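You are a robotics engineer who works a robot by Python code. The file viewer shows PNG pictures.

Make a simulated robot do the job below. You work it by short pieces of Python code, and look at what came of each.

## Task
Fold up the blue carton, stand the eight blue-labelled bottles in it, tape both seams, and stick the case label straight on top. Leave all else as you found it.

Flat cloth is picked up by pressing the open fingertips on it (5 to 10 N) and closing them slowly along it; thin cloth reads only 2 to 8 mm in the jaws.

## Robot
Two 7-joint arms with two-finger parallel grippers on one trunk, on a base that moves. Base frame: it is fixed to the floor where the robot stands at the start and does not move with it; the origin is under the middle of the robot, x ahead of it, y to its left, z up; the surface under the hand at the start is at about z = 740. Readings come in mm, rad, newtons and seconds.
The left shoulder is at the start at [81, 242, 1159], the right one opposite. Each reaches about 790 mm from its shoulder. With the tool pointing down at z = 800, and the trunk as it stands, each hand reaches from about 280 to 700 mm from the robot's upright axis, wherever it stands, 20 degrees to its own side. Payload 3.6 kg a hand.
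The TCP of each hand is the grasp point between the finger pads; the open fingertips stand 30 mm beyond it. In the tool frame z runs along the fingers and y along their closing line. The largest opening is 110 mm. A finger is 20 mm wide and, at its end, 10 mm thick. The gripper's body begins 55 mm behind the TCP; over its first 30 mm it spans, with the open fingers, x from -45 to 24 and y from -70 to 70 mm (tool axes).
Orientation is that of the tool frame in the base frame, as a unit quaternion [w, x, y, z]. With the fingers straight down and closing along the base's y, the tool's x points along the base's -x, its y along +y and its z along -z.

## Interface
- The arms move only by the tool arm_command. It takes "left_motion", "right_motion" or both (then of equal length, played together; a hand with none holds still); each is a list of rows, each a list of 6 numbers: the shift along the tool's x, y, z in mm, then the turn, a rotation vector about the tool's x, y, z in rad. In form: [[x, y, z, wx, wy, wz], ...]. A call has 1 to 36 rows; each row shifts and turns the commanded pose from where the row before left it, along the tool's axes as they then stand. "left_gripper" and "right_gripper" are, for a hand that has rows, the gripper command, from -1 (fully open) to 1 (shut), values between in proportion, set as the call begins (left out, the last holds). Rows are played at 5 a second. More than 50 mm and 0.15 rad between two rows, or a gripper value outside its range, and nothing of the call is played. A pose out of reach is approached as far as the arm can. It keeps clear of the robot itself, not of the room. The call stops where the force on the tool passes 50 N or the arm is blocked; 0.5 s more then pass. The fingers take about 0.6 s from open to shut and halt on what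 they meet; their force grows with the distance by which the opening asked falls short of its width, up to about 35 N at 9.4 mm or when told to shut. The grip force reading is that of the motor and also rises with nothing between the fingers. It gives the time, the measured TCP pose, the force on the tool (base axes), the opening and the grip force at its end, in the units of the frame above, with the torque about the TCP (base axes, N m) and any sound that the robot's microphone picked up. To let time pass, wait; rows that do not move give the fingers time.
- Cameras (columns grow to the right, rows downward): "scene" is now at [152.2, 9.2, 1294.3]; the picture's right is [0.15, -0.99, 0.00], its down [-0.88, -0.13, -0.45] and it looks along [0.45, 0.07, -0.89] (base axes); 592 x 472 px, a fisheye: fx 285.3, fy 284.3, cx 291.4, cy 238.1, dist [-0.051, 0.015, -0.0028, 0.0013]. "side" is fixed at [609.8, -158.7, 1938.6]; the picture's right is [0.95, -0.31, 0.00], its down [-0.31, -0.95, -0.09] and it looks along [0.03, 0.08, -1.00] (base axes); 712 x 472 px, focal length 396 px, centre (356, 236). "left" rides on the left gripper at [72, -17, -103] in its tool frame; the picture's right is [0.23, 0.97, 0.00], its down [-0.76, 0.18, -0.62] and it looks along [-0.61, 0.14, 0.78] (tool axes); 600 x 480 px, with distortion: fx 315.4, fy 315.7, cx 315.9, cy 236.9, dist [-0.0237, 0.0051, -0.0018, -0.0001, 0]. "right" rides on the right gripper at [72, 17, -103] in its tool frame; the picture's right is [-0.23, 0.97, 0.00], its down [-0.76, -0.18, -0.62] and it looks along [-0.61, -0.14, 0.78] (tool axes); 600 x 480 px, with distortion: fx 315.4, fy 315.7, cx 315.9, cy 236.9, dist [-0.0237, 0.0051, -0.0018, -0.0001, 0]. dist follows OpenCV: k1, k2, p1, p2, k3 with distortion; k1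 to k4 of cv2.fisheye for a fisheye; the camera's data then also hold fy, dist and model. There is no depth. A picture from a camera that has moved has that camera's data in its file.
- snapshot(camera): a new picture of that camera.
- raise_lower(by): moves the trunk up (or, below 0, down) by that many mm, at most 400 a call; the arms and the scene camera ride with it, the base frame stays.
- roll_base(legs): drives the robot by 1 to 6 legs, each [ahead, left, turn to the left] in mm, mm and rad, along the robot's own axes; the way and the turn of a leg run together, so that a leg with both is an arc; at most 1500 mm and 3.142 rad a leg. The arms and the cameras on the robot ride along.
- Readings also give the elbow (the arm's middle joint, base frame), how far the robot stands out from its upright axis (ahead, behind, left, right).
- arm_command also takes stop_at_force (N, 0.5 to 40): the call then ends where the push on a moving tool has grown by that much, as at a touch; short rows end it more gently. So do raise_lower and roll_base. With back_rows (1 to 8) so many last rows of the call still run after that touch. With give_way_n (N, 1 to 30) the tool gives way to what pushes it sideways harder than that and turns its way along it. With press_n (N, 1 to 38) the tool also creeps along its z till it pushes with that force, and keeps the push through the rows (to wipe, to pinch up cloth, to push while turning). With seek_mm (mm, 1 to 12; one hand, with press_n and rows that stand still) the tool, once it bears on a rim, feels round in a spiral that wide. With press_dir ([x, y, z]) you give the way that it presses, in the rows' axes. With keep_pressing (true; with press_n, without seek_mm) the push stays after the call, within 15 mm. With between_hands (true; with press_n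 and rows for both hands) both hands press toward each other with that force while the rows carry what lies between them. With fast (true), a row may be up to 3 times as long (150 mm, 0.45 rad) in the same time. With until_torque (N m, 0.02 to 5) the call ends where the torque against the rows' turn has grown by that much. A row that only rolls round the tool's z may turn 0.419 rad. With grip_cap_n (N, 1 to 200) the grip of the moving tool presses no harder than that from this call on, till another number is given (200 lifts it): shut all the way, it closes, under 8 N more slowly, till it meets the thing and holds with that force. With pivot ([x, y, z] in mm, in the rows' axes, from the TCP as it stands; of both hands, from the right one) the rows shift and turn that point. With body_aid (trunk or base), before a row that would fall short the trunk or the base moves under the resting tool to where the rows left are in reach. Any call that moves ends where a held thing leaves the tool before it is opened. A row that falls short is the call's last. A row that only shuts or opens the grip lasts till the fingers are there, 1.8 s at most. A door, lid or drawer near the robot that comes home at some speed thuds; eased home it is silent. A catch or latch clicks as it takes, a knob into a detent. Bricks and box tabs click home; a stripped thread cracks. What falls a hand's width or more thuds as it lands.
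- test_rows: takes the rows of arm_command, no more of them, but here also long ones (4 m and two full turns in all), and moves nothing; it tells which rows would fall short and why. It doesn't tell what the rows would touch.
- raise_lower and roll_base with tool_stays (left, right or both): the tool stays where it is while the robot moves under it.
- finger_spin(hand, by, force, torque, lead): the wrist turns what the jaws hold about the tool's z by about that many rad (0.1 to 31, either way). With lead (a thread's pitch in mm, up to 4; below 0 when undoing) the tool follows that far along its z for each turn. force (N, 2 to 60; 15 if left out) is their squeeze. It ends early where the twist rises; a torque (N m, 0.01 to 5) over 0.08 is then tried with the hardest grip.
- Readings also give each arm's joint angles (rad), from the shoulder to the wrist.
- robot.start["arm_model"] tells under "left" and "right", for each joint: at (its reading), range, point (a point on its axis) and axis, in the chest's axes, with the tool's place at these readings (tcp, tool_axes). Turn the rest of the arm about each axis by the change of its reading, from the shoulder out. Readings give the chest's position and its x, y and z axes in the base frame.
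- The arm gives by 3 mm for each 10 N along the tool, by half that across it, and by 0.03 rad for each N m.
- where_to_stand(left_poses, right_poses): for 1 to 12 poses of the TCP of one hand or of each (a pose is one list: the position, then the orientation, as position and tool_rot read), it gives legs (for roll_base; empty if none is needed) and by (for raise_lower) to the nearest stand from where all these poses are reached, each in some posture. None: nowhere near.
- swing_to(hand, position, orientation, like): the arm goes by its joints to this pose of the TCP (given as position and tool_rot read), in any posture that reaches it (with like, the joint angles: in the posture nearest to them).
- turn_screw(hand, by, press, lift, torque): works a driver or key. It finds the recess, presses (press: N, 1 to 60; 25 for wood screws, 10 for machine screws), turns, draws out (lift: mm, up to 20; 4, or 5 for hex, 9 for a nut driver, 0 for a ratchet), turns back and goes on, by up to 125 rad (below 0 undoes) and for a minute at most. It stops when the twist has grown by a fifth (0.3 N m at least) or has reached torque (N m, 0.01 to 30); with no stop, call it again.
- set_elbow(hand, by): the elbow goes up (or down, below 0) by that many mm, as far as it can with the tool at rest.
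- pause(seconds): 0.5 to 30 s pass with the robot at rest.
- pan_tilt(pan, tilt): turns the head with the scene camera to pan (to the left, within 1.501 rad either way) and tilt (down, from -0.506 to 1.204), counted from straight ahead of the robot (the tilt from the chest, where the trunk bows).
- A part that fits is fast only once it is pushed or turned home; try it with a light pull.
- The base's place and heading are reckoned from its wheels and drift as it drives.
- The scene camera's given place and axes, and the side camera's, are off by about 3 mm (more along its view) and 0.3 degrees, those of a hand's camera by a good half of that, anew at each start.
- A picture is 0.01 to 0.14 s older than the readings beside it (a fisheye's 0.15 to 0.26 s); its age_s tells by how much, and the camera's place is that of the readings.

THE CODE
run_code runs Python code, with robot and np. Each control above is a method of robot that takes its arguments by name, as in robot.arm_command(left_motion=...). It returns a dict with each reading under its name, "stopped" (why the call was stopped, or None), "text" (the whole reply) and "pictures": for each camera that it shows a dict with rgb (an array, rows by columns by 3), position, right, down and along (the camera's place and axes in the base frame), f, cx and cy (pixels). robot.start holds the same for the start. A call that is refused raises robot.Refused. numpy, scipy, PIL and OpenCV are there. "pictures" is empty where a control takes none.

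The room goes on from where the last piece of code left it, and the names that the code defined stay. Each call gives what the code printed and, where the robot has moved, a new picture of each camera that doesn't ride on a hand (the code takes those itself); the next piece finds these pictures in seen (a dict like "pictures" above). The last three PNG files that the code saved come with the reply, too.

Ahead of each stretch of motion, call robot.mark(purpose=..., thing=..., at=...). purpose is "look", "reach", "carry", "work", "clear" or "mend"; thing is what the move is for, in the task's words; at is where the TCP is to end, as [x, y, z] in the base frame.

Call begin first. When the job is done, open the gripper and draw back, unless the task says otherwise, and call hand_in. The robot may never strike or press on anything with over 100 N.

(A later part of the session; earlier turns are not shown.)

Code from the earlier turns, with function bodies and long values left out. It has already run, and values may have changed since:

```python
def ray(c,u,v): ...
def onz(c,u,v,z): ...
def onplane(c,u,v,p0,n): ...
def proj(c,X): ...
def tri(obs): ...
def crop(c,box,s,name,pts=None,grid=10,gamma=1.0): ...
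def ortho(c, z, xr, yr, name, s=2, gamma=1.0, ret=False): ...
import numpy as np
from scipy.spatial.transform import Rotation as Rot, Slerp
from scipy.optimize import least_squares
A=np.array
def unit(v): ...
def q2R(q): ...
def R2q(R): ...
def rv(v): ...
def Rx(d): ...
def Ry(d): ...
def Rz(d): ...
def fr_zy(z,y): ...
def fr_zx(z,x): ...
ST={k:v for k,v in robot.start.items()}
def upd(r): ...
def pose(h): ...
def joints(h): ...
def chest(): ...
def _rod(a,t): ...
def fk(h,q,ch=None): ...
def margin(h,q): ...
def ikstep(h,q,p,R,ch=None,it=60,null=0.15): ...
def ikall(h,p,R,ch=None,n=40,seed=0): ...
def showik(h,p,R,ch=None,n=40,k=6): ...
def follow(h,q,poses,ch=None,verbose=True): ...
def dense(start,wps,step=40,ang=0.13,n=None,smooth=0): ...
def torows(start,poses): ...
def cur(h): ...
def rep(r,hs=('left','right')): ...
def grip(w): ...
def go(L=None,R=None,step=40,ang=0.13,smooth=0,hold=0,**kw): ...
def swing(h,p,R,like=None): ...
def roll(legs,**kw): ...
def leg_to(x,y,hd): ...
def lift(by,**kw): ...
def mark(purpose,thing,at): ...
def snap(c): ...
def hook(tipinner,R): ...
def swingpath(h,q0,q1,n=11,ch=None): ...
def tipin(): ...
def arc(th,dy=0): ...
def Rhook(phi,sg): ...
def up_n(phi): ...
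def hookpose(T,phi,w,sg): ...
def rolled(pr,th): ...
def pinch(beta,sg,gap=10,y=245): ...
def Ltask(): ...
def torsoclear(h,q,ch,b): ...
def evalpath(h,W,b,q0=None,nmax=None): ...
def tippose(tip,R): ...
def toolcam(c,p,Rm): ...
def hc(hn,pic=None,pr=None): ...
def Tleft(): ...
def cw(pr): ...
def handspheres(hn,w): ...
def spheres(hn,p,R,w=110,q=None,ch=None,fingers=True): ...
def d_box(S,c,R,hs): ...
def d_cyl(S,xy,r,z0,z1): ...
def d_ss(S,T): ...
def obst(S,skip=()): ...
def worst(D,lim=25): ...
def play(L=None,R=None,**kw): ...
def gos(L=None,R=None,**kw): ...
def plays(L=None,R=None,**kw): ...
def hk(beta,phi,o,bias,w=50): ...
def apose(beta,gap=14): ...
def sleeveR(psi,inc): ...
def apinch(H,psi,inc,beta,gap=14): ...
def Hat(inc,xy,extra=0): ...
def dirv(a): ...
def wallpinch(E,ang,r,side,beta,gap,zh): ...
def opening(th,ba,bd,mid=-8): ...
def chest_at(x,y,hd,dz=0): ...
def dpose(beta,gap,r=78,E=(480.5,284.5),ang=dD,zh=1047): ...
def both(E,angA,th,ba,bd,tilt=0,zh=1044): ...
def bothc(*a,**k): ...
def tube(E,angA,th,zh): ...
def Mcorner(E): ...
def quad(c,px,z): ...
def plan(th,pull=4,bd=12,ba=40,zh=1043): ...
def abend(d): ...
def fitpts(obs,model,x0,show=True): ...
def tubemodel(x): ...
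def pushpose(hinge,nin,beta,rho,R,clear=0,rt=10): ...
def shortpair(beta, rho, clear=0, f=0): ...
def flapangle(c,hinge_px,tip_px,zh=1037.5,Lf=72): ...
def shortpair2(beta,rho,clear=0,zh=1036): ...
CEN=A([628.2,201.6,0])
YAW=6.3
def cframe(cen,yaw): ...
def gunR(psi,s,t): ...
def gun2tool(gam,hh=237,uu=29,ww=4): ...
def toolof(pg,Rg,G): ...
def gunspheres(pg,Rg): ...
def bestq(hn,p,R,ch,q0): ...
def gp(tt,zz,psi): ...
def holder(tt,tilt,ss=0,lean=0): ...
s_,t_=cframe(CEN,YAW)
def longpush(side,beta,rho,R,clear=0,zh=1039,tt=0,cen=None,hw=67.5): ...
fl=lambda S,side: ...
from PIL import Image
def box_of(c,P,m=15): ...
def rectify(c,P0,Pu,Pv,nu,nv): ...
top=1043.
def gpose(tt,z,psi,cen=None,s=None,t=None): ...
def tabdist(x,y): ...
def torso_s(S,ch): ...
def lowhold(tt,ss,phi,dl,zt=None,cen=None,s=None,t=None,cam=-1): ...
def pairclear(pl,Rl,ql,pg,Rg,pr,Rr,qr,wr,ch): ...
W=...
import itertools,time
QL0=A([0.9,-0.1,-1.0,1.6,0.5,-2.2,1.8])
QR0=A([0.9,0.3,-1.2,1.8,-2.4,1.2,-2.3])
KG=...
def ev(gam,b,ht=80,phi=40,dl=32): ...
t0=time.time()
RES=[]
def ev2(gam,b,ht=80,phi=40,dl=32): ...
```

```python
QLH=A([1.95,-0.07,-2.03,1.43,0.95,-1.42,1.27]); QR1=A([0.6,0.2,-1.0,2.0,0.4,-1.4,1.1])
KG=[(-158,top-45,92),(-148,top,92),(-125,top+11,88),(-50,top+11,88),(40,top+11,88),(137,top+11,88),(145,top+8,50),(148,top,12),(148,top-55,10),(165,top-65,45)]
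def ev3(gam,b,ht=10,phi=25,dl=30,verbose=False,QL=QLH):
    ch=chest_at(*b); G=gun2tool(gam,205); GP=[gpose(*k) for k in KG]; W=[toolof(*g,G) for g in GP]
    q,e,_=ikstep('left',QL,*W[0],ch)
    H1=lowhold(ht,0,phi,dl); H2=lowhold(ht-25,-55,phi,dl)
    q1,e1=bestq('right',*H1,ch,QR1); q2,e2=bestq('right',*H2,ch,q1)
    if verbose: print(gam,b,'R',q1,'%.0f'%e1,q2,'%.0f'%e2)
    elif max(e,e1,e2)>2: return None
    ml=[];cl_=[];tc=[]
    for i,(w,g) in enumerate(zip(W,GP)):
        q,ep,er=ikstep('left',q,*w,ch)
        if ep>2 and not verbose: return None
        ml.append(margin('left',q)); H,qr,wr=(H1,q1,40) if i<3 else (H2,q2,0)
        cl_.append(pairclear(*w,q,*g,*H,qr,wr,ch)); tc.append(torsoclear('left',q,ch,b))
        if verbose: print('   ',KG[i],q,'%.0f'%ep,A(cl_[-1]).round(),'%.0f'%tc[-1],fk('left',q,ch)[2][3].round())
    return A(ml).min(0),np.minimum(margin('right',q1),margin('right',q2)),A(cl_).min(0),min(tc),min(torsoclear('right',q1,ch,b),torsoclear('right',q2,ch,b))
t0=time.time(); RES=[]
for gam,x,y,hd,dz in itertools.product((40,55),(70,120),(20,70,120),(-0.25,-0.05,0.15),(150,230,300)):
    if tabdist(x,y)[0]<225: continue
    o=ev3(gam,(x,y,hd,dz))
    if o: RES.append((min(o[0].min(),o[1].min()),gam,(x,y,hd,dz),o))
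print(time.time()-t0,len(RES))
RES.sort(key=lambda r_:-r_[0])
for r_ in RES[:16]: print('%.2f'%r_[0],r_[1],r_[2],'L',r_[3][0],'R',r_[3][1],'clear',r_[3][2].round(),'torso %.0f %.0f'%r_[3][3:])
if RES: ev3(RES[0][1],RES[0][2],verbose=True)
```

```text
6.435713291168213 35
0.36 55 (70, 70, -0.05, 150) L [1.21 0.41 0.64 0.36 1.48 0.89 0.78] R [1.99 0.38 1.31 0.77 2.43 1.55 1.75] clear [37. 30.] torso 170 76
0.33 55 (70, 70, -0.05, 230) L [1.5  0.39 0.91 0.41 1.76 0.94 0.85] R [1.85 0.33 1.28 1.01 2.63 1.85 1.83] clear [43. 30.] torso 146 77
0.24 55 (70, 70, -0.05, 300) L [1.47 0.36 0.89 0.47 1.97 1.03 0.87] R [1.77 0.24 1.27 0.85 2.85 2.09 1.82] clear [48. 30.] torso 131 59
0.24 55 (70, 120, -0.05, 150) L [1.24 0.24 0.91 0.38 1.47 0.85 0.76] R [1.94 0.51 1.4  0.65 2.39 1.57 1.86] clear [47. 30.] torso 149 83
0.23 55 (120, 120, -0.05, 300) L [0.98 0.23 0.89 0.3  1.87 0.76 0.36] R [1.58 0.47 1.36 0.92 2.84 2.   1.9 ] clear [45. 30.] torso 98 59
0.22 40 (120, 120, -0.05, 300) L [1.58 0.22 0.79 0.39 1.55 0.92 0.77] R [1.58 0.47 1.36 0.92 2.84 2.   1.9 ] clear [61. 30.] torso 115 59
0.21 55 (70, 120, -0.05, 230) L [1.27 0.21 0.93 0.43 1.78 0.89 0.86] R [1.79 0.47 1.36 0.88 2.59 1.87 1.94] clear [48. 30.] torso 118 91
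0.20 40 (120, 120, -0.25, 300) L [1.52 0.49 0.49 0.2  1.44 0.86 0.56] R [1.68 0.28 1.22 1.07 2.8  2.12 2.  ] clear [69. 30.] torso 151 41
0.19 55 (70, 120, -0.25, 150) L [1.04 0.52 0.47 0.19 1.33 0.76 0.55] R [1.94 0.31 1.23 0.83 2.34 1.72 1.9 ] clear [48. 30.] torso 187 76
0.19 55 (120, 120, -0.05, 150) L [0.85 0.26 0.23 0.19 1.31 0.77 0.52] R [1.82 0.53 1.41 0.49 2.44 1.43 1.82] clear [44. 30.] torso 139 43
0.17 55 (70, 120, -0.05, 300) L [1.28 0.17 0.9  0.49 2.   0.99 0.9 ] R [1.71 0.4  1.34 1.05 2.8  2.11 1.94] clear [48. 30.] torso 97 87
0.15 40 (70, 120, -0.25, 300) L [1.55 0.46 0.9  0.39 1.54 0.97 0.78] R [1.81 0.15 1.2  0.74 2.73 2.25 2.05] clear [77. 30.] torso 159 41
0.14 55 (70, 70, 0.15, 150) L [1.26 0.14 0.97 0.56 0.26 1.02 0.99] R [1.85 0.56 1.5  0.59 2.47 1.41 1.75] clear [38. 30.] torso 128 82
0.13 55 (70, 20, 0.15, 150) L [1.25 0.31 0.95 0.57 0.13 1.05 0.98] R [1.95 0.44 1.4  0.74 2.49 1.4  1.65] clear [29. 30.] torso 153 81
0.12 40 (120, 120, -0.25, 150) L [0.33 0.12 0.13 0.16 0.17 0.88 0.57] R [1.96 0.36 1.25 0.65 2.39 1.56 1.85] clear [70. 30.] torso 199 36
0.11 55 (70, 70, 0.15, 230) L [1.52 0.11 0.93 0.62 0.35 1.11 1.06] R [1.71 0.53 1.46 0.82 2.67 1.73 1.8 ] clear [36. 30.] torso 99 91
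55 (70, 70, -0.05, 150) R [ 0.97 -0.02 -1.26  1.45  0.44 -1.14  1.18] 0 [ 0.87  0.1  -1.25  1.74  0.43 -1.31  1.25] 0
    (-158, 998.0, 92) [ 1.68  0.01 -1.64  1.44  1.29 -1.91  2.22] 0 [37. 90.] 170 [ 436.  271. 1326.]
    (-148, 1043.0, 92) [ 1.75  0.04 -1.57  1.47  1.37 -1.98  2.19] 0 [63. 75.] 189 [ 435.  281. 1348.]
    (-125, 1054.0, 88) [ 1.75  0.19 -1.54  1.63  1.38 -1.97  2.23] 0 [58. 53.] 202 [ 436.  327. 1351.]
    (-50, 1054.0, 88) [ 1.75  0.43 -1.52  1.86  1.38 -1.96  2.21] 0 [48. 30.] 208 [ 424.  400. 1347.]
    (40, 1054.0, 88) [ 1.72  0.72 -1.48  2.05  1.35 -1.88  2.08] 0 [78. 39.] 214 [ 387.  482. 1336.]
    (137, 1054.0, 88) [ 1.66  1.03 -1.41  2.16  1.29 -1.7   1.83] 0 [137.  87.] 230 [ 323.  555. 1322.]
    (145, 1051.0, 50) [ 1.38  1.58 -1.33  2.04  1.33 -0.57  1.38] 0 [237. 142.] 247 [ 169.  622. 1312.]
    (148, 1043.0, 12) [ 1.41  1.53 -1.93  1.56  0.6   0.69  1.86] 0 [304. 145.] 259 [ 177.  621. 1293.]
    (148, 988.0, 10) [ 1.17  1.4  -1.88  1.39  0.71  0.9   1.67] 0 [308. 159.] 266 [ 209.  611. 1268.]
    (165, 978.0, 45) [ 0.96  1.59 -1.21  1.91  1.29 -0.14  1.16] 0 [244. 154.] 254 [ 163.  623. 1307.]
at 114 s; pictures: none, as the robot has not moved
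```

```python
GAM=55; HH=197
G=gun2tool(GAM,HH,29,10)
PG0=A([352,-356,770.]); RG0=np.eye(3)
pgr,Rgr=toolof(PG0,RG0,G); print(pgr,Rgr)
for b in [(70,70,-0.05,150),(70,70,-0.05,50),(85,50,-0.05,150),(85,60,-0.12,150),(85,60,-0.12,80),(70,70,-0.15,150)]:
    ch=chest_at(*b); print(b,tabdist(*b[:2]))
    so=showik('left',pgr,Rgr,ch,14,3)
    for q in so[:3]: print('      torso %.0f'%torsoclear('left',q,ch,b),worst(obst(spheres('left',pgr,Rgr,50,q,ch),('gun',)),40))
    o=ev3(55,(b[0],b[1],b[2],150),phi=30)
    print('   pass',o)
```

```text
[ 381. -159.  780.] [[ 0.   -1.    0.  ]
 [-0.82  0.   -0.57]
 [ 0.57  0.   -0.82]]
(70, 70, -0.05, 150) (np.float64(271.89149363192286), np.float64(931.8914936319229))
   left [ 0.77 -0.3  -1.76  0.73 -2.13  0.57 -0.58] marg 0.10 elbow [ 304.  184. 1088.]
      torso 21 {'table': 11}
   pass (array([1.21, 0.41, 0.64, 0.36, 1.48, 0.89, 0.78]), array([1.99, 0.42, 1.32, 0.77, 2.36, 1.65, 1.87]), array([28.57, 30.2 ]), np.float64(170.28999933497334), np.float64(85.83931913258112))
(70, 70, -0.05, 50) (np.float64(271.89149363192286), np.float64(931.8914936319229))
   left [ 1.1  -0.15 -1.85  1.33 -2.45  0.8  -0.01] marg 0.25 elbow [ 391.  223. 1030.]
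   left [ 1.18 -0.18 -1.95  1.33  1.11 -0.72 -2.67] marg 0.22 elbow [ 401.  216. 1048.]
      torso 63 {'table': 11}
      torso 65 {'table': 11}
   pass (array([1.21, 0.41, 0.64, 0.36, 1.48, 0.89, 0.78]), array([1.99, 0.42, 1.32, 0.77, 2.36, 1.65, 1.87]), array([28.57, 30.2 ]), np.float64(170.28999933497334), np.float64(85.83931913258112))
(85, 50, -0.05, 150) (np.float64(253.409558579278), np.float64(913.409558579278))
   left [ 0.78 -0.19 -1.79  0.93 -2.29  0.59 -0.38] marg 0.21 elbow [ 329.  195. 1081.]
   left [ 1.   -0.3  -2.24  0.93  1.29 -0.32 -2.98] marg 0.02 elbow [ 359.  168. 1124.]
      torso 40 {'table': 11}
      torso 48 {'table': 11}
   pass None
(85, 60, -0.12, 150) (np.float64(255.28337172513525), np.float64(915.2833717251352))
   left [ 0.79 -0.16 -1.79  0.96 -2.36  0.58 -0.26] marg 0.24 elbow [ 345.  197. 1081.]
   left [ 0.99 -0.25 -2.19  0.96  1.14 -0.35 -2.83] marg 0.16 elbow [ 372.  172. 1121.]
      torso 49 {'table': 11}
      torso 56 {'table': 11}
   pass None
(85, 60, -0.12, 80) (np.float64(255.28337172513525), np.float64(915.2833717251352))
   left [ 1.   -0.06 -1.84  1.35 -2.57  0.78  0.05] marg 0.29 elbow [ 402.  220. 1039.]
   left [ 1.13 -0.11 -2.01  1.35  0.96 -0.65 -2.54] marg 0.29 elbow [ 420.  204. 1068.]
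      torso 65 {'table': 11}
      torso 69 {'table': 11}
   pass None
(70, 70, -0.15, 150) (np.float64(271.89149363192286), np.float64(931.8914936319229))
   left [ 0.81 -0.18 -1.78  0.89 -2.27  0.56 -0.32] marg 0.22 elbow [ 336.  193. 1086.]
   left [ 0.99 -0.26 -2.18  0.89  1.29 -0.33 -2.98] marg 0.02 elbow [ 359.  171. 1122.]
      torso 52 {'table': 11}
      torso 58 {'table': 11}
   pass (array([1.17, 0.54, 0.9 , 0.26, 1.41, 0.82, 0.67]), array([1.93, 0.31, 1.23, 0.86, 2.33, 1.73, 1.89]), array([30.48, 30.2 ]), np.float64(182.46413095913348), np.float64(79.70662520111009))
at 114 s; pictures: none, as the robot has not moved
```

```python
def rel(b):
    X,Y,H=ST['robot x, y, heading']; Rr=Rz(np.degrees(H-b[2])); dz=(ST['chest position'][2]-1162.4)-b[3]
    return lambda w:(Rr@(A(w[0],float)-[b[0],b[1],0])+[X,Y,dz],Rr@w[1])
def trows(L,R,b=None,pre=None):
    f=rel(b) if b else (lambda w:w); a={}
    for hn,Wp in(('left',L),('right',R)):
        if Wp: a[hn+'_motion']=torows(cur(hn),((pre[hn] if pre else [])+[f(w) for w in Wp]))
    try: r=robot.test_rows(**a); print(r['text'][:900]); return r
    except robot.Refused as e: print('refused',e)
up=lambda w,d:(w[0]+[0,0,d],w[1])
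back=lambda w,d:(w[0]-d*w[1][:,2],w[1])
def slerpR(R0,R1,f): return R0@rv(f*Rot.from_matrix(R0.T@R1).as_rotvec())
GR=(pgr,Rgr)
RW=lowhold(-400,-170,55,40,zt=1130)
print('wait',RW[0])
WK=[toolof(*gpose(*k),G) for k in KG]
hover=toolof(*gpose(-185,top+10,92),G)
mid1=(A([400,-130,1010.]),slerpR(Rgr,hover[1],0.25)); mid2=(A([520,-50,1200.]),slerpR(Rgr,hover[1],0.7))
H1=lowhold(10,0,30,30); H2=lowhold(-15,-55,30,30)
pre={'left':[up(cur('left'),90)],'right':[up(cur('right'),90)]}
L=[(A([430,50,1050.]),slerpR(cur('left')[1],Rgr,0.6)),back(GR,110),GR,up(GR,100),mid1,mid2,hover,hover,hover,WK[0],WK[1],WK[2],WK[2]]+WK[3:]
R=[RW]*7+[lowhold(-100,-170,35,30,zt=1110),H1,H1,H1,H1]+[H2]*(len(KG)-2)
for b in [(75,65,-0.15,150),(70,70,-0.05,150),(80,45,-0.05,150)]:
    print(b); trows(L,R,b,pre)
```

```text
wait [ 494.86 -229.72 1156.18]
(75, 65, -0.15, 150)
left hand would fall short: row 4, 5, 6, 7, 8, 9, 10, 11, 12 (row 4: the arm would meet the robot's body; short by 25.0 mm and 0.0 rad; another posture of the arm reaches the last pose; with body_aid the robot looks for a place from which the rows are in reach)
right hand would fall short: row 2, 3, 4, 5, 6, 7, 8, 9, 10, 11, 12, 13, 14, 15, 16, 17, 18, 19, 20, 21 (row 2: joint 7 at its end (1 is at the shoulder); short by 167.0 mm and 0.838 rad; another posture of the arm reaches the last pose; with body_aid the robot looks for a place from which the rows are in reach)
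(70, 70, -0.05, 150)
left hand would fall short: row 4, 5, 6, 7, 8, 9, 19, 20, 21 (row 4: the arm would meet the robot's body; short by 47.0 mm and 0.0 rad; another posture of the arm reaches the last pose; with body_aid the robot looks for a place from which the rows are in reach)
right hand would fall short: row 2, 3, 4, 5, 6, 7, 8, 9, 10, 11, 12, 13, 14, 15, 16, 17, 18, 19, 20, 21 (row 2: joint 7 at its end (1 is at the shoulder); short by 192.0 mm and 0.768 rad; another posture of the arm reaches the last pose; with body_aid the robot looks for a place from which the rows are in reach)
(80, 45, -0.05, 150)
left hand would fall short: row 4, 6, 7, 8, 9, 10, 11, 12, 20 (row 4: the arm would meet the robot's body; short by 25.0 mm and 0.0 rad; another posture of the arm reaches the last pose; with body_aid the robot looks for a place from which the rows are in reach)
right hand would fall short: row 2, 3, 4, 5, 6, 7, 8, 9, 10, 11, 12, 13, 14, 15, 16, 17, 18, 19, 20, 21 (row 2: joint 7 at its end (1 is at the shoulder); short by 166.0 mm and 0.716 rad; another posture of the arm reaches the last pose; with body_aid the robot looks for a place from which the rows are in reach)
at 114 s; pictures: scene, side
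```

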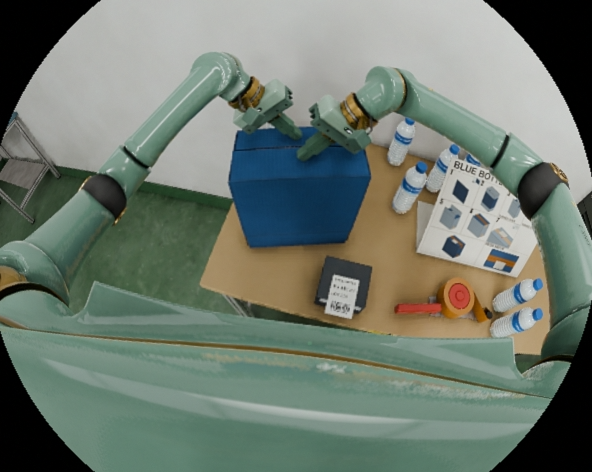

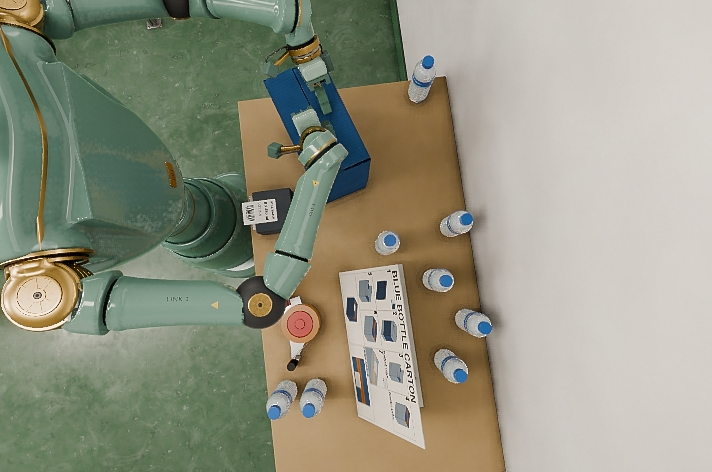

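```python
def pl(w): return [float(x) for x in w[0]]+R2q(w[1])
def wts(L=None,R=None):
    a={}
    if L: a['left_poses']=[pl(w) for w in L]
    if R: a['right_poses']=[pl(w) for w in R]
    r=robot.where_to_stand(**a); print(r['text'][:400]); return r
wts([GR]); wts([GR,hover,WK[0],WK[5],WK[8]],[H1,H2]); wts([hover,WK[0],WK[5],WK[8]],[H1,H2])
def tq(L,R,b,pre):
    f=rel(b); a={}
    for hn,Wp in(('left',L),('right',R)):
        if Wp: a[hn+'_motion']=torows(cur(hn),((pre[hn] if pre else [])+[f(w) for w in Wp]))
    r=robot.test_rows(**a); tx=r['text']
    import re
    return re.sub(r'; (another|with body_aid|the trunk|no posture)[^)]*\)',')',tx).replace('(1 is at the shoulder)','').replace('\n',' | ')[:420]
Lg=[(A([430,50,1050.]),slerpR(cur('left')[1],Rgr,0.6)),back(GR,110),GR,up(GR,100),mid1,mid2,hover]
for b in [(70,70,-0.05,60),(70,70,-0.15,60),(70,70,-0.15,0),(60,0,-0.1,60),(60,0,-0.1,120),(70,40,-0.3,100),(70,70,-0.4,100),(60,-40,-0.05,100)]:
    print(b,tq(Lg,None,b,pre))
```

```text
legs: [[0.0, -75.0, 0.0]]
by: -200.0
legs: [[0.0, -150.0, 0.0]]
by: -200.0
legs: [[0.0, -150.0, 0.0]]
by: -200.0
(70, 70, -0.05, 60) left hand would fall short: row 4, 5, 6, 7, 8 (row 4: joint 2, 3, 5 at its end ; short by 75.0 mm and 0.017 rad)
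(70, 70, -0.15, 60) left hand would fall short: row 3, 4, 5, 6, 7, 8 (row 3: joint 7 at its end ; short by 231.0 mm and 0.576 rad)
(70, 70, -0.15, 0) left hand would fall short: row 4, 5, 6 (row 4: joint 2, 3, 5 at its end ; short by 38.0 mm and 0.017 rad)
(60, 0, -0.1, 60) left hand would fall short: row 3, 4, 5, 6, 7 (row 3: joint 7 at its end ; short by 173.0 mm and 0.419 rad)
(60, 0, -0.1, 120) left hand would fall short: row 6, 7, 8 (row 6: the arm would meet the robot's body; short by 117.0 mm and 0.436 rad)
(70, 40, -0.3, 100) left hand would fall short: row 3, 4, 5, 6, 7, 8 (row 3: joint 7 at its end ; short by 225.0 mm and 0.559 rad)
(70, 70, -0.4, 100) left hand would fall short: row 2, 3, 4, 5, 6, 7, 8 (row 2: joint 7 at its end ; short by 11.0 mm and 0.07 rad)
(60, -40, -0.05, 100) left hand would fall short: row 6, 7, 8 (row 6: the arm would meet the robot's body; short by 118.0 mm and 0.454 rad)
at 114 s; pictures: scene, side
```

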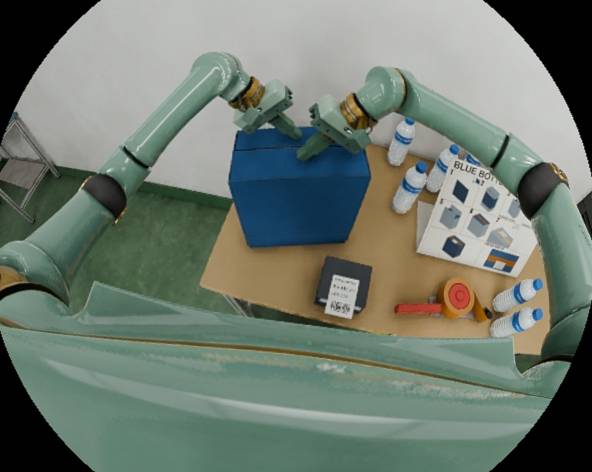

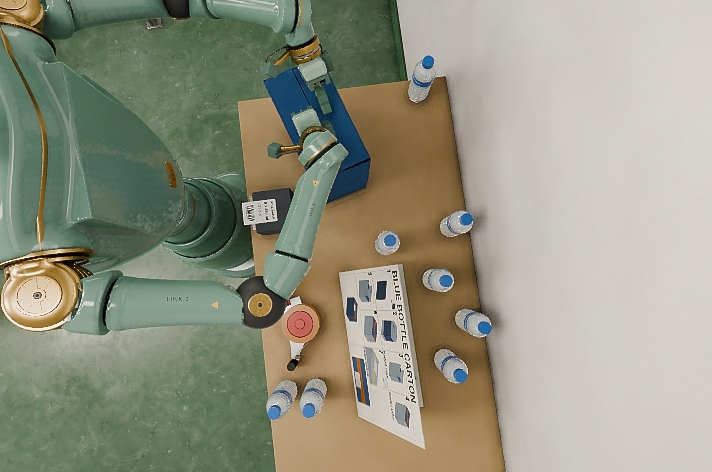

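```python
def carry_path(hv):
    return [up(GR,70),(A([450,-70,950.]),slerpR(Rgr,hv[1],0.2)),(A([540,0,1120.]),slerpR(Rgr,hv[1],0.6)),hv]
hv=toolof(*gpose(-200,top+20,92),G)
Lg=[(A([440,0,1020.]),slerpR(cur('left')[1],Rgr,0.6)),back(GR,100),GR]+carry_path(hv)
for b in [(60,-40,-0.05,150),(60,-80,-0.05,150),(40,-40,-0.05,100),(60,-40,-0.05,100),(70,-20,0.0,100),(60,-60,0.05,100),(70,-40,-0.15,150),(80,0,-0.1,150),(60,-90,0,60)]:
    print(b,'%.0f'%tabdist(*b[:2])[0],tq(Lg,None,b,pre))
```

```text
(60, -40, -0.05, 150) 261 every row is in reach
(60, -80, -0.05, 150) 254 every row is in reach
(40, -40, -0.05, 100) 281 left hand would fall short: row 7, 8 (row 7: joint 6, 7 at its end ; short by 135.0 mm and 0.541 rad)
(60, -40, -0.05, 100) 261 left hand would fall short: row 7, 8 (row 7: the arm would meet the robot's body; short by 176.0 mm and 0.698 rad)
(70, -20, 0.0, 100) 255 left hand would fall short: row 7, 8 (row 7: the arm would meet the robot's body; short by 176.0 mm and 0.698 rad)
(60, -60, 0.05, 100) 257 left hand would fall short: row 7 (row 7: joint 6, 7 at its end ; short by 137.0 mm and 0.559 rad)
(70, -40, -0.15, 150) 251 left hand would fall short: row 7, 8 (row 7: joint 6, 7 at its end ; short by 101.0 mm and 0.401 rad)
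(80, 0, -0.1, 150) 249 left hand would fall short: row 7, 8 (row 7: joint 6, 7 at its end ; short by 81.0 mm and 0.332 rad)
(60, -90, 0, 60) 252 left hand would fall short: row 6, 7, 8 (row 6: the arm would meet the robot's body; short by 84.0 mm and 0.227 rad)
at 114 s; pictures: scene, side
```

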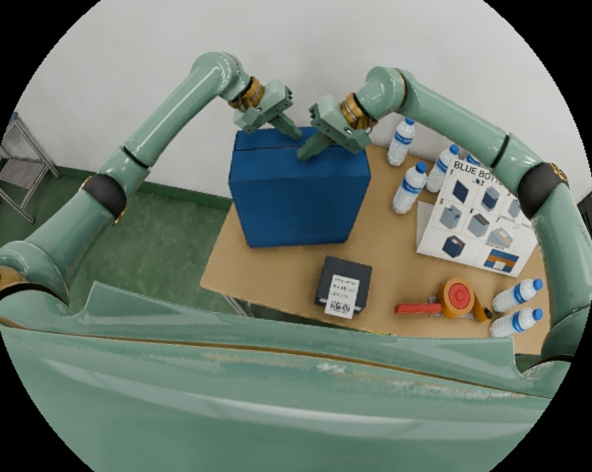

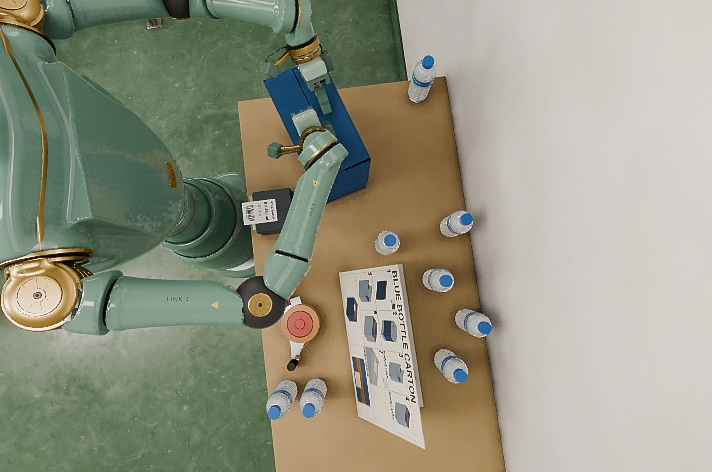

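```python
pl_,Rl_=cur('left'); pr_,Rr_=cur('right')
Lu=[(pl_+8*s_+[0,0,30],Rl_),(pl_+20*s_+15*t_+[0,0,92],Rl_)]
Ru=[(pr_-8*s_+[0,0,30],Rr_),(pr_-25*s_-25*t_+[0,0,92],Rr_)]
mark('clear','long bottom flaps of the carton',Lu[-1][0])
r=gos(Lu,Ru,step=15,smooth=8)
L10=hc('left'); R10=hc('right')
Image.fromarray(np.hstack([L10['rgb'],R10['rgb']])).save('a.png')
```

```text
test 7 rows: every row is in reach
t 116.2 stopped: None left joints allow a turn about the tool's z of: [4.887, -1.571] right joints allow a turn about the tool's z of: [5.76, -0.175]
  left [672.4, 241.4, 1159.7] F [0.8, 0.5, -0.1] T [0.03, -0.02, -0.04] open 0.0 27.4 q [ 1.11  0.44 -0.73  1.48  1.97 -1.81  1.52]
  right [582.1, 151.5, 1160.0] F [0.9, 0.9, -0.3] T [0.0, -0.02, -0.01] open 0.0 27.0 q [ 1.51  0.51 -1.42  1.63 -1.6   1.32 -2.67]
   err left [ 1.28  0.57 -1.41] 0.006
   err right [ 0.69 -0.38 -1.11] 0.006
at 116 s; pictures: scene, side, a.png
```

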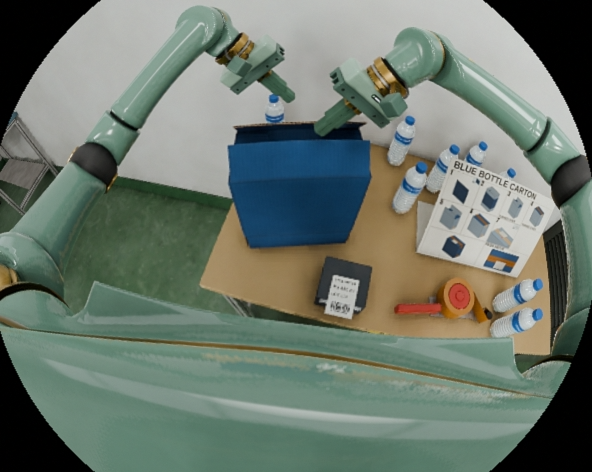

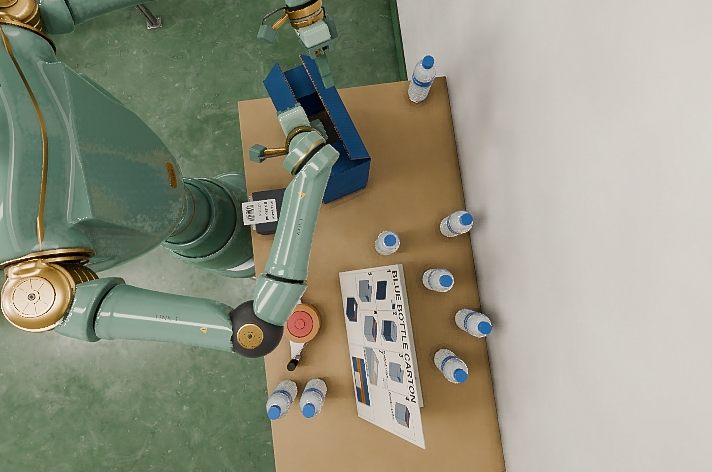

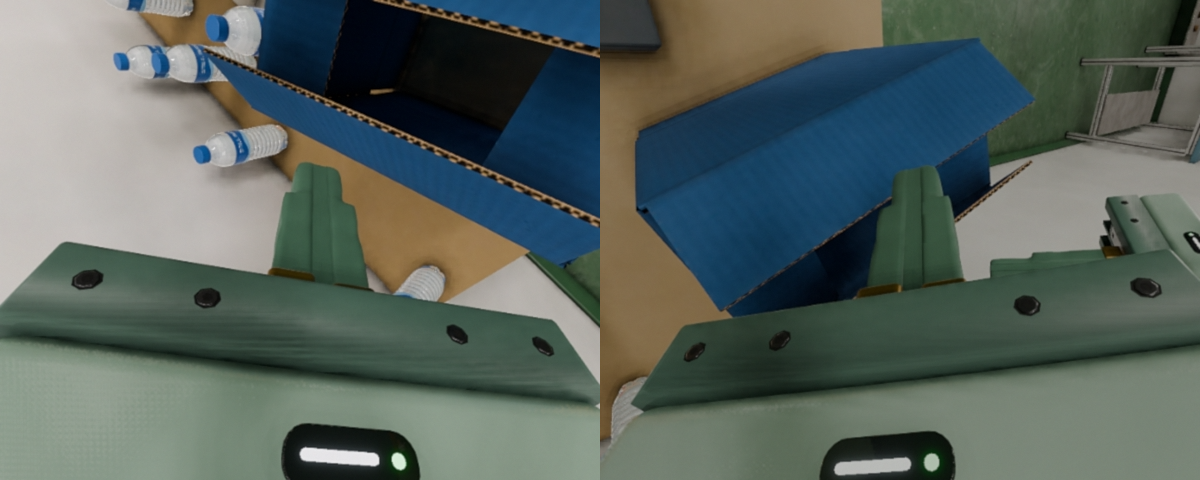

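```python
def cpt(ss,tt,z): return CEN+ss*s_+tt*t_+[0,0,z]
def flapang(c,u,v,side,tt,L_=68.5,hw=68,zh=1039):
    bs=np.arange(0,91,0.5); P=A([cpt(side*(hw-L_*np.sin(np.radians(b))),tt,zh+L_*np.cos(np.radians(b))) for b in bs])
    d=np.linalg.norm(proj(c,P)-[u,v],axis=1); i=d.argmin(); return bs[i],round(d[i],1)
print('near flap',flapang(R10,434,102,-1,137),flapang(R10,123,310,-1,-137))
print('far flap',flapang(R10,431,161,1,137),flapang(L10,202,47,1,-137))
P=[cpt(a*69.7,b*137,z) for a in(-1,1) for b in(-1,1) for z in(740,812,1039)]
crop(R10,(0,0,480,340),2.8,'a.png',P,20,0.7)
crop(L10,(150,0,600,300),2.8,'b.png',P,20,0.7)
```

```text
near flap (np.float64(36.5), np.float64(5.6)) (np.float64(74.0), np.float64(3.8))
far flap (np.float64(42.0), np.float64(3.8)) (np.float64(36.0), np.float64(4.2))
at 116 s; pictures: a.png, b.png
```

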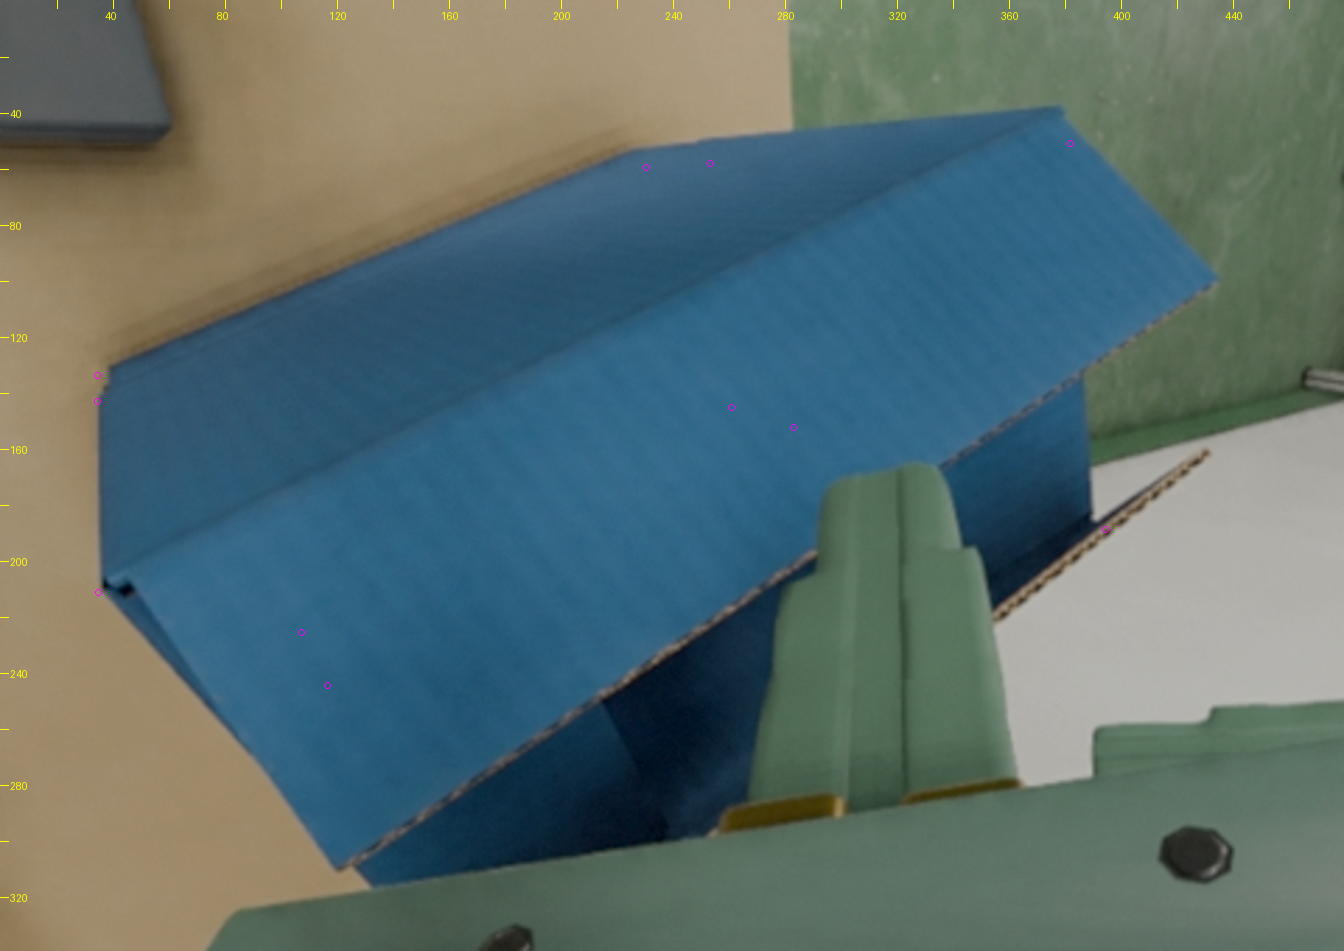

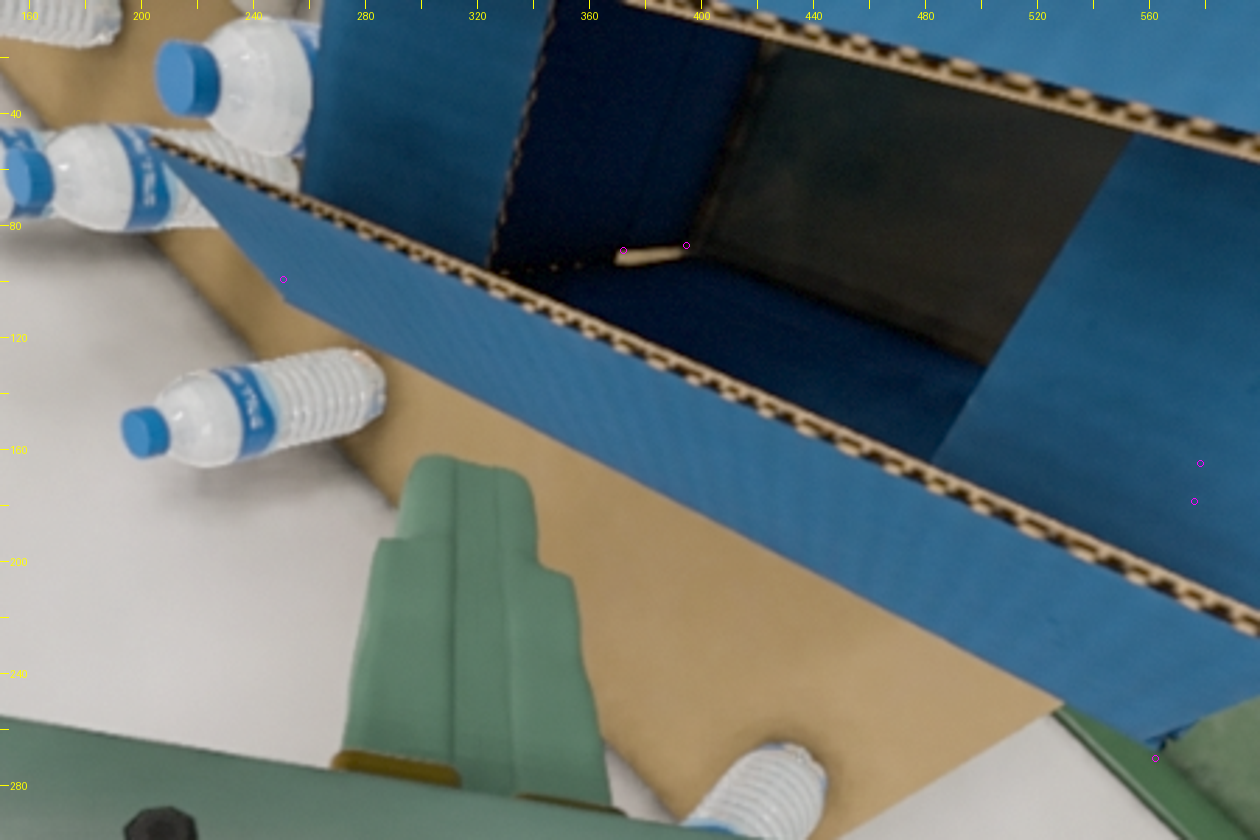

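```python
def cmodel(x,key):
    cx,cy,yw,sh,bn,bf,hw,hl=x[:8]; C=A([cx,cy,0]); s=dirv(yw+sh); t=dirv(yw+90); n=dirv(yw)
    kind,a,b=key[:3]
    if kind=='h': return C+a*hw*s+b*hl*t+[0,0,1039.5]
    if kind=='b': return C+a*hw*s+b*hl*t+[0,0,740]
    if kind=='f':
        be=np.radians(bn if a<0 else bf); return C+a*(hw-1.6)*s+b*(hl-1)*t-a*n*68*np.sin(be)+[0,0,1039+68*np.cos(be)]
def cfit(obs,x0,w0=(0,0,0,0.3,0.01,0.01,1,1),ref=None):
    ref=A(x0,float)
    f=lambda x:np.r_[np.concatenate([proj(c,cmodel(x,k)[None])[0]-[u,v] for c,k,u,v in obs]),A(w0)*(x-ref)]
    o=least_squares(f,x0); print(o.x.round(1)); print(o.fun[:2*len(obs)].reshape(-1,2).round(1).T); return o.x
obs=[(R10,('h',-1,1),379,38),(R10,('h',-1,-1),37,207),(R10,('b',-1,1),224,53),(R10,('b',-1,-1),38.5,131),(R10,('f',-1,1),434,101),(R10,('f',-1,-1),122,310),(R10,('f',1,1),431,161),(R10,('h',1,1),389,186),
     (L10,('h',1,-1),251,106),(L10,('f',1,-1),203,49),(L10,('h',1,1),562,267)]
X=cfit(obs,[628,201,6.3,0,45,45,69.7,137.2])
C6=seen['scene']; S6=seen['side']
keys=[(k,a,b) for k in 'hf' for a in(-1,1) for b in(-1,1)]
P=[cmodel(X,k) for k in keys]
crop(S6,(240,30,390,220),6,'a.png',P,10,0.7); crop(C6,(210,100,390,260),6,'b.png',P,10,0.7)
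```

```text
[626.1 201.8   8.2  -2.5  44.4  40.1  73.  135. ]
[[ 1.4  3.3  3.2 -1.6 -2.6 -3.1  1.   4.1 -0.2  0.5 -0.3]
 [-0.1  0.  -0.7  0.7  0.1  0.5 -0.5  1.2  0.2  0.1 -2.5]]
at 116 s; pictures: a.png, b.png
```

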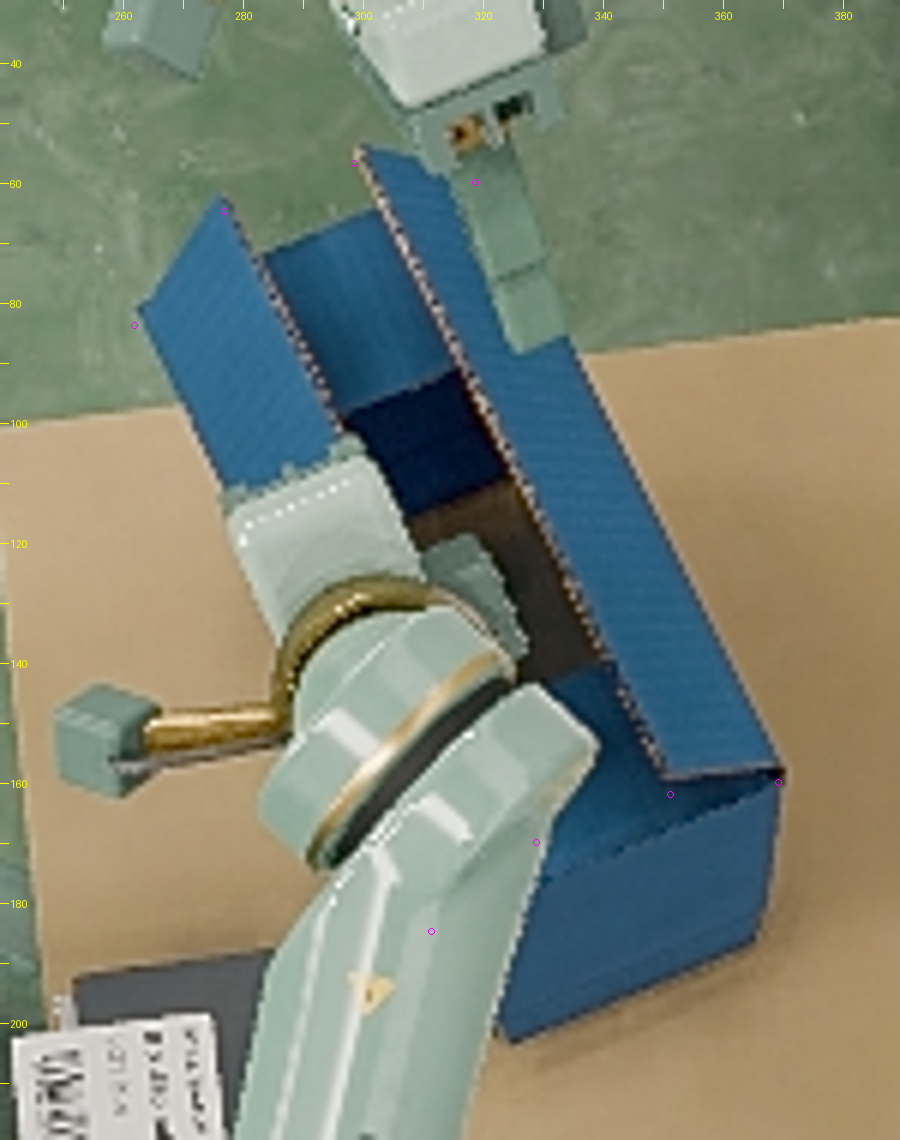

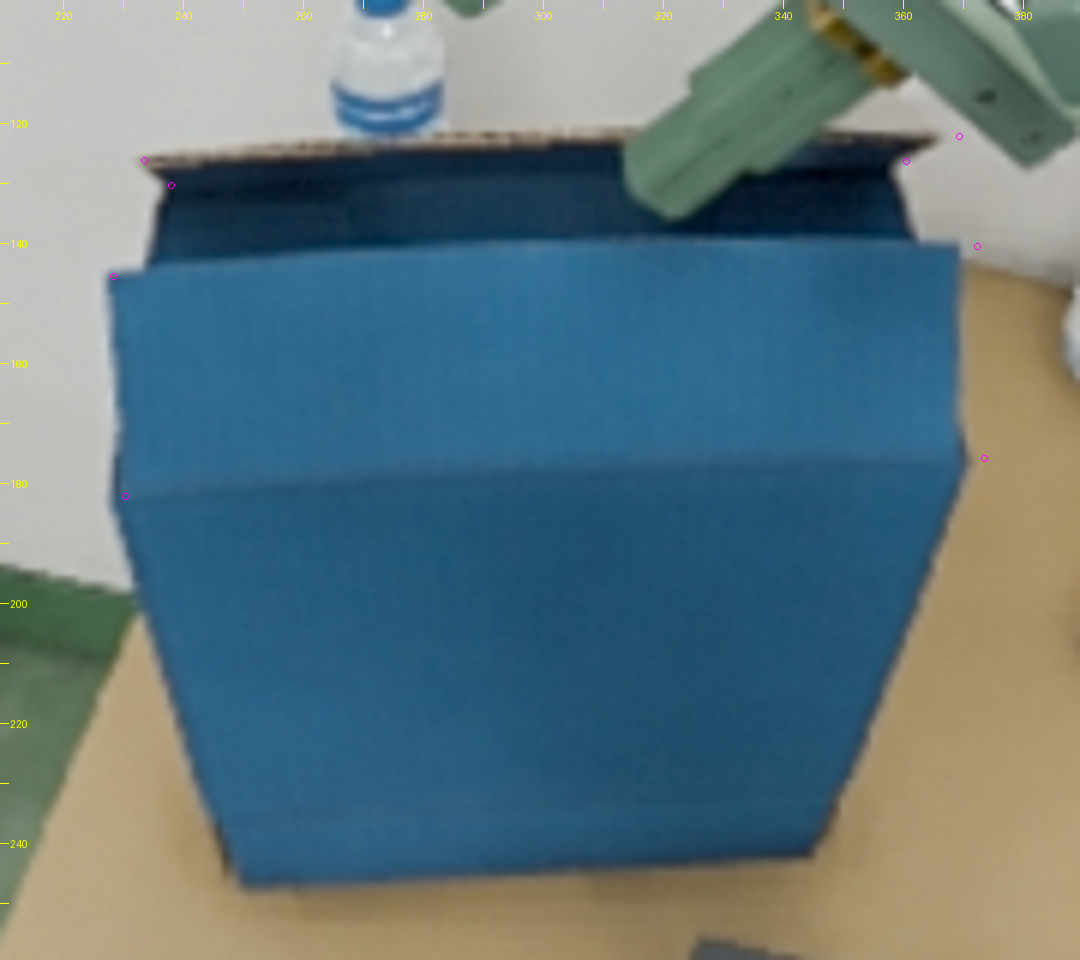

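```python
B1_=(60,-45,-0.05,150); ch=chest_at(*B1_)
RWp=A([450,-440,1170.]); RWR=lowhold(0,0,25,35)[1]
so=showik('right',RWp,RWR,ch,20,4)
qw=min(so,key=lambda q:np.abs(q-A([0.5,0.6,-0.9,2.0,0.8,-1.4,1.0])).sum()); print(qw)
swingpath('right',joints('right'),qw,9,ch)
# clearances of the gun's carry
SRw=spheres('right',RWp,RWR,110,qw,ch)
def gun_of(w,G_=None):
    G_=G if G_ is None else G_; Rg=w[1]@G_[1].T; return w[0]-Rg@G_[0],Rg
def carton_d(S,zt=1095): return d_box(S,CEN+[0,0,(740+zt)/2],Rz(YAW),A([72,138,(zt-740)/2]))
for w in dense(GR,carry_path(hv),60,0.25,smooth=30):
    SG=gunspheres(*gun_of(w)); SL=spheres('left',*w,20)
    print(w[0].round(),gun_of(w)[0].round(),worst(obst(np.r_[SG,SL],('gun',)),45),'carton %.0f'%carton_d(np.r_[SG,SL]),'right %.0f'%d_ss(np.r_[SG,SL],SRw))
```

```text
right [-0.12  0.9   0.55  2.19  1.88 -1.49  0.11] marg 0.99 elbow [  71. -539. 1128.]
   right [-0.13  0.91  0.55  2.19 -2.12  1.47  2.4 ] marg 0.60 elbow [  69. -541. 1131.]
   right [ 0.28  2.   -0.65  2.19 -0.28  0.21  1.78] marg 0.57 elbow [  75. -576. 1427.]
   right [ 0.1   2.12 -0.58  2.19  0.56  0.25  0.97] marg 0.45 elbow [  95. -561. 1461.]
[ 0.1   2.12 -0.58  2.19  0.56  0.25  0.97]
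  0.0 tip [ 519.  -52. 1138.] cam [ 458. -146. 1239.] wrist [ 536. -192. 1306.] elbow [ 369. -427. 1281.]
  0.1 tip [ 507.  -91. 1141.] cam [ 462. -183. 1252.] wrist [ 529. -273. 1262.] elbow [ 328. -480. 1244.]
  0.2 tip [ 504. -144. 1148.] cam [ 485. -244. 1260.] wrist [ 504. -350. 1225.] elbow [ 273. -525. 1224.]
  0.4 tip [ 503. -206. 1155.] cam [ 508. -324. 1249.] wrist [ 465. -417. 1202.] elbow [ 214. -561. 1224.]
  0.5 tip [ 501. -271. 1161.] cam [ 510. -409. 1221.] wrist [ 420. -472. 1195.] elbow [ 158. -585. 1247.]
  0.6 tip [ 496. -331. 1165.] cam [ 484. -480. 1189.] wrist [ 377. -511. 1205.] elbow [ 113. -597. 1287.]
  0.8 tip [ 489. -379. 1167.] cam [ 438. -521. 1167.] wrist [ 343. -532. 1227.] elbow [  85. -598. 1342.]
  0.9 tip [ 481. -412. 1164.] cam [ 386. -529. 1161.] wrist [ 323. -535. 1255.] elbow [  79. -585. 1402.]
  1.0 tip [ 471. -427. 1153.] cam [ 343. -505. 1170.] wrist [ 317. -521. 1279.] elbow [  95. -561. 1461.]
[ 382. -157.  835.] [ 353. -354.  825.] {'N2': 34} carton 161 right 255
[ 401. -134.  879.] [ 360. -327.  852.] {} carton 142 right 240
[ 427. -100.  916.] [ 373. -286.  867.] {} carton 117 right 242
[452. -69. 956.] [ 387. -244.  883.] {} carton 96 right 248
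[ 477.  -49. 1002.] [ 402. -201.  898.] {} carton 62 right 247
[ 502.  -29. 1049.] [ 424. -155.  915.] {} carton 31 right 254
[ 527.  -10. 1096.] [ 453. -105.  937.] {} carton 37 right 270
[ 554.   -5. 1139.] [491. -67. 961.] {} carton 45 right 278
[ 584.  -14. 1179.] [539. -41. 987.] {} carton 63 right 279
[ 614.  -24. 1219.] [ 592.  -18. 1021.] {} carton 62 right 286
[ 644.  -34. 1259.] [ 650.    3. 1063.] {} carton 50 right 301
at 116 s; pictures: none, as the robot has not moved
```

```python
mark('reach','tape gun',pgr)
r=roll([leg_to(60,-45,-0.05)])
RWp=A([450,-310,1170.])
q,e=bestq('right',RWp,RWR,None,A([0.3,0.6,-0.3,2.1,1.3,-1.5,0.5])); print(q,e)
swingpath('right',joints('right'),q,7)
C7=snap('scene'); S7=snap('side')
HP=[[381,-65,790],[381,-188,790],[409,-252,797],[352,-356,797]]
crop(C7,box_of(C7,HP,25),6,'a.png',HP,10)
```

```text
t 118.6 stopped: None
  left [606.4, 12.1, 1158.9] F [-0.9, 0.3, 0.7] T [0.02, 0.01, 0.01] open 0.0 26.9 q [ 1.11  0.44 -0.73  1.48  1.97 -1.81  1.52]
  right [516.0, -78.0, 1159.9] F [-0.1, 0.6, -0.4] T [-0.01, -0.02, 0.01] open 0.0 27.1 q [ 1.51  0.51 -1.42  1.62 -1.6   1.32 -2.67]
  base [55.6, -46.5, -0.052]
[ 0.18  1.05 -0.04  2.47  1.41 -1.3   0.64] 0.09531054331391074
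  0.0 tip [ 514.  -60. 1137.] cam [ 453. -154. 1239.] wrist [ 531. -200. 1306.] elbow [ 363. -435. 1281.]
  0.2 tip [ 491.  -18. 1238.] cam [ 442. -142. 1310.] wrist [ 506. -232. 1287.] elbow [ 337. -460. 1229.]
  0.3 tip [ 521.  -64. 1331.] cam [ 482. -206. 1366.] wrist [ 478. -272. 1274.] elbow [ 301. -484. 1188.]
  0.5 tip [ 568. -156. 1356.] cam [ 524. -300. 1344.] wrist [ 444. -314. 1266.] elbow [ 256. -507. 1160.]
  0.7 tip [ 588. -239. 1310.] cam [ 516. -365. 1266.] wrist [ 404. -351. 1264.] elbow [ 208. -528. 1145.]
  0.8 tip [ 556. -283. 1229.] cam [ 446. -382. 1195.] wrist [ 361. -378. 1268.] elbow [ 161. -547. 1145.]
  1.0 tip [ 471. -297. 1153.] cam [ 343. -375. 1170.] wrist [ 317. -391. 1279.] elbow [ 119. -564. 1158.]
at 119 s; pictures: scene, side, a.png
```

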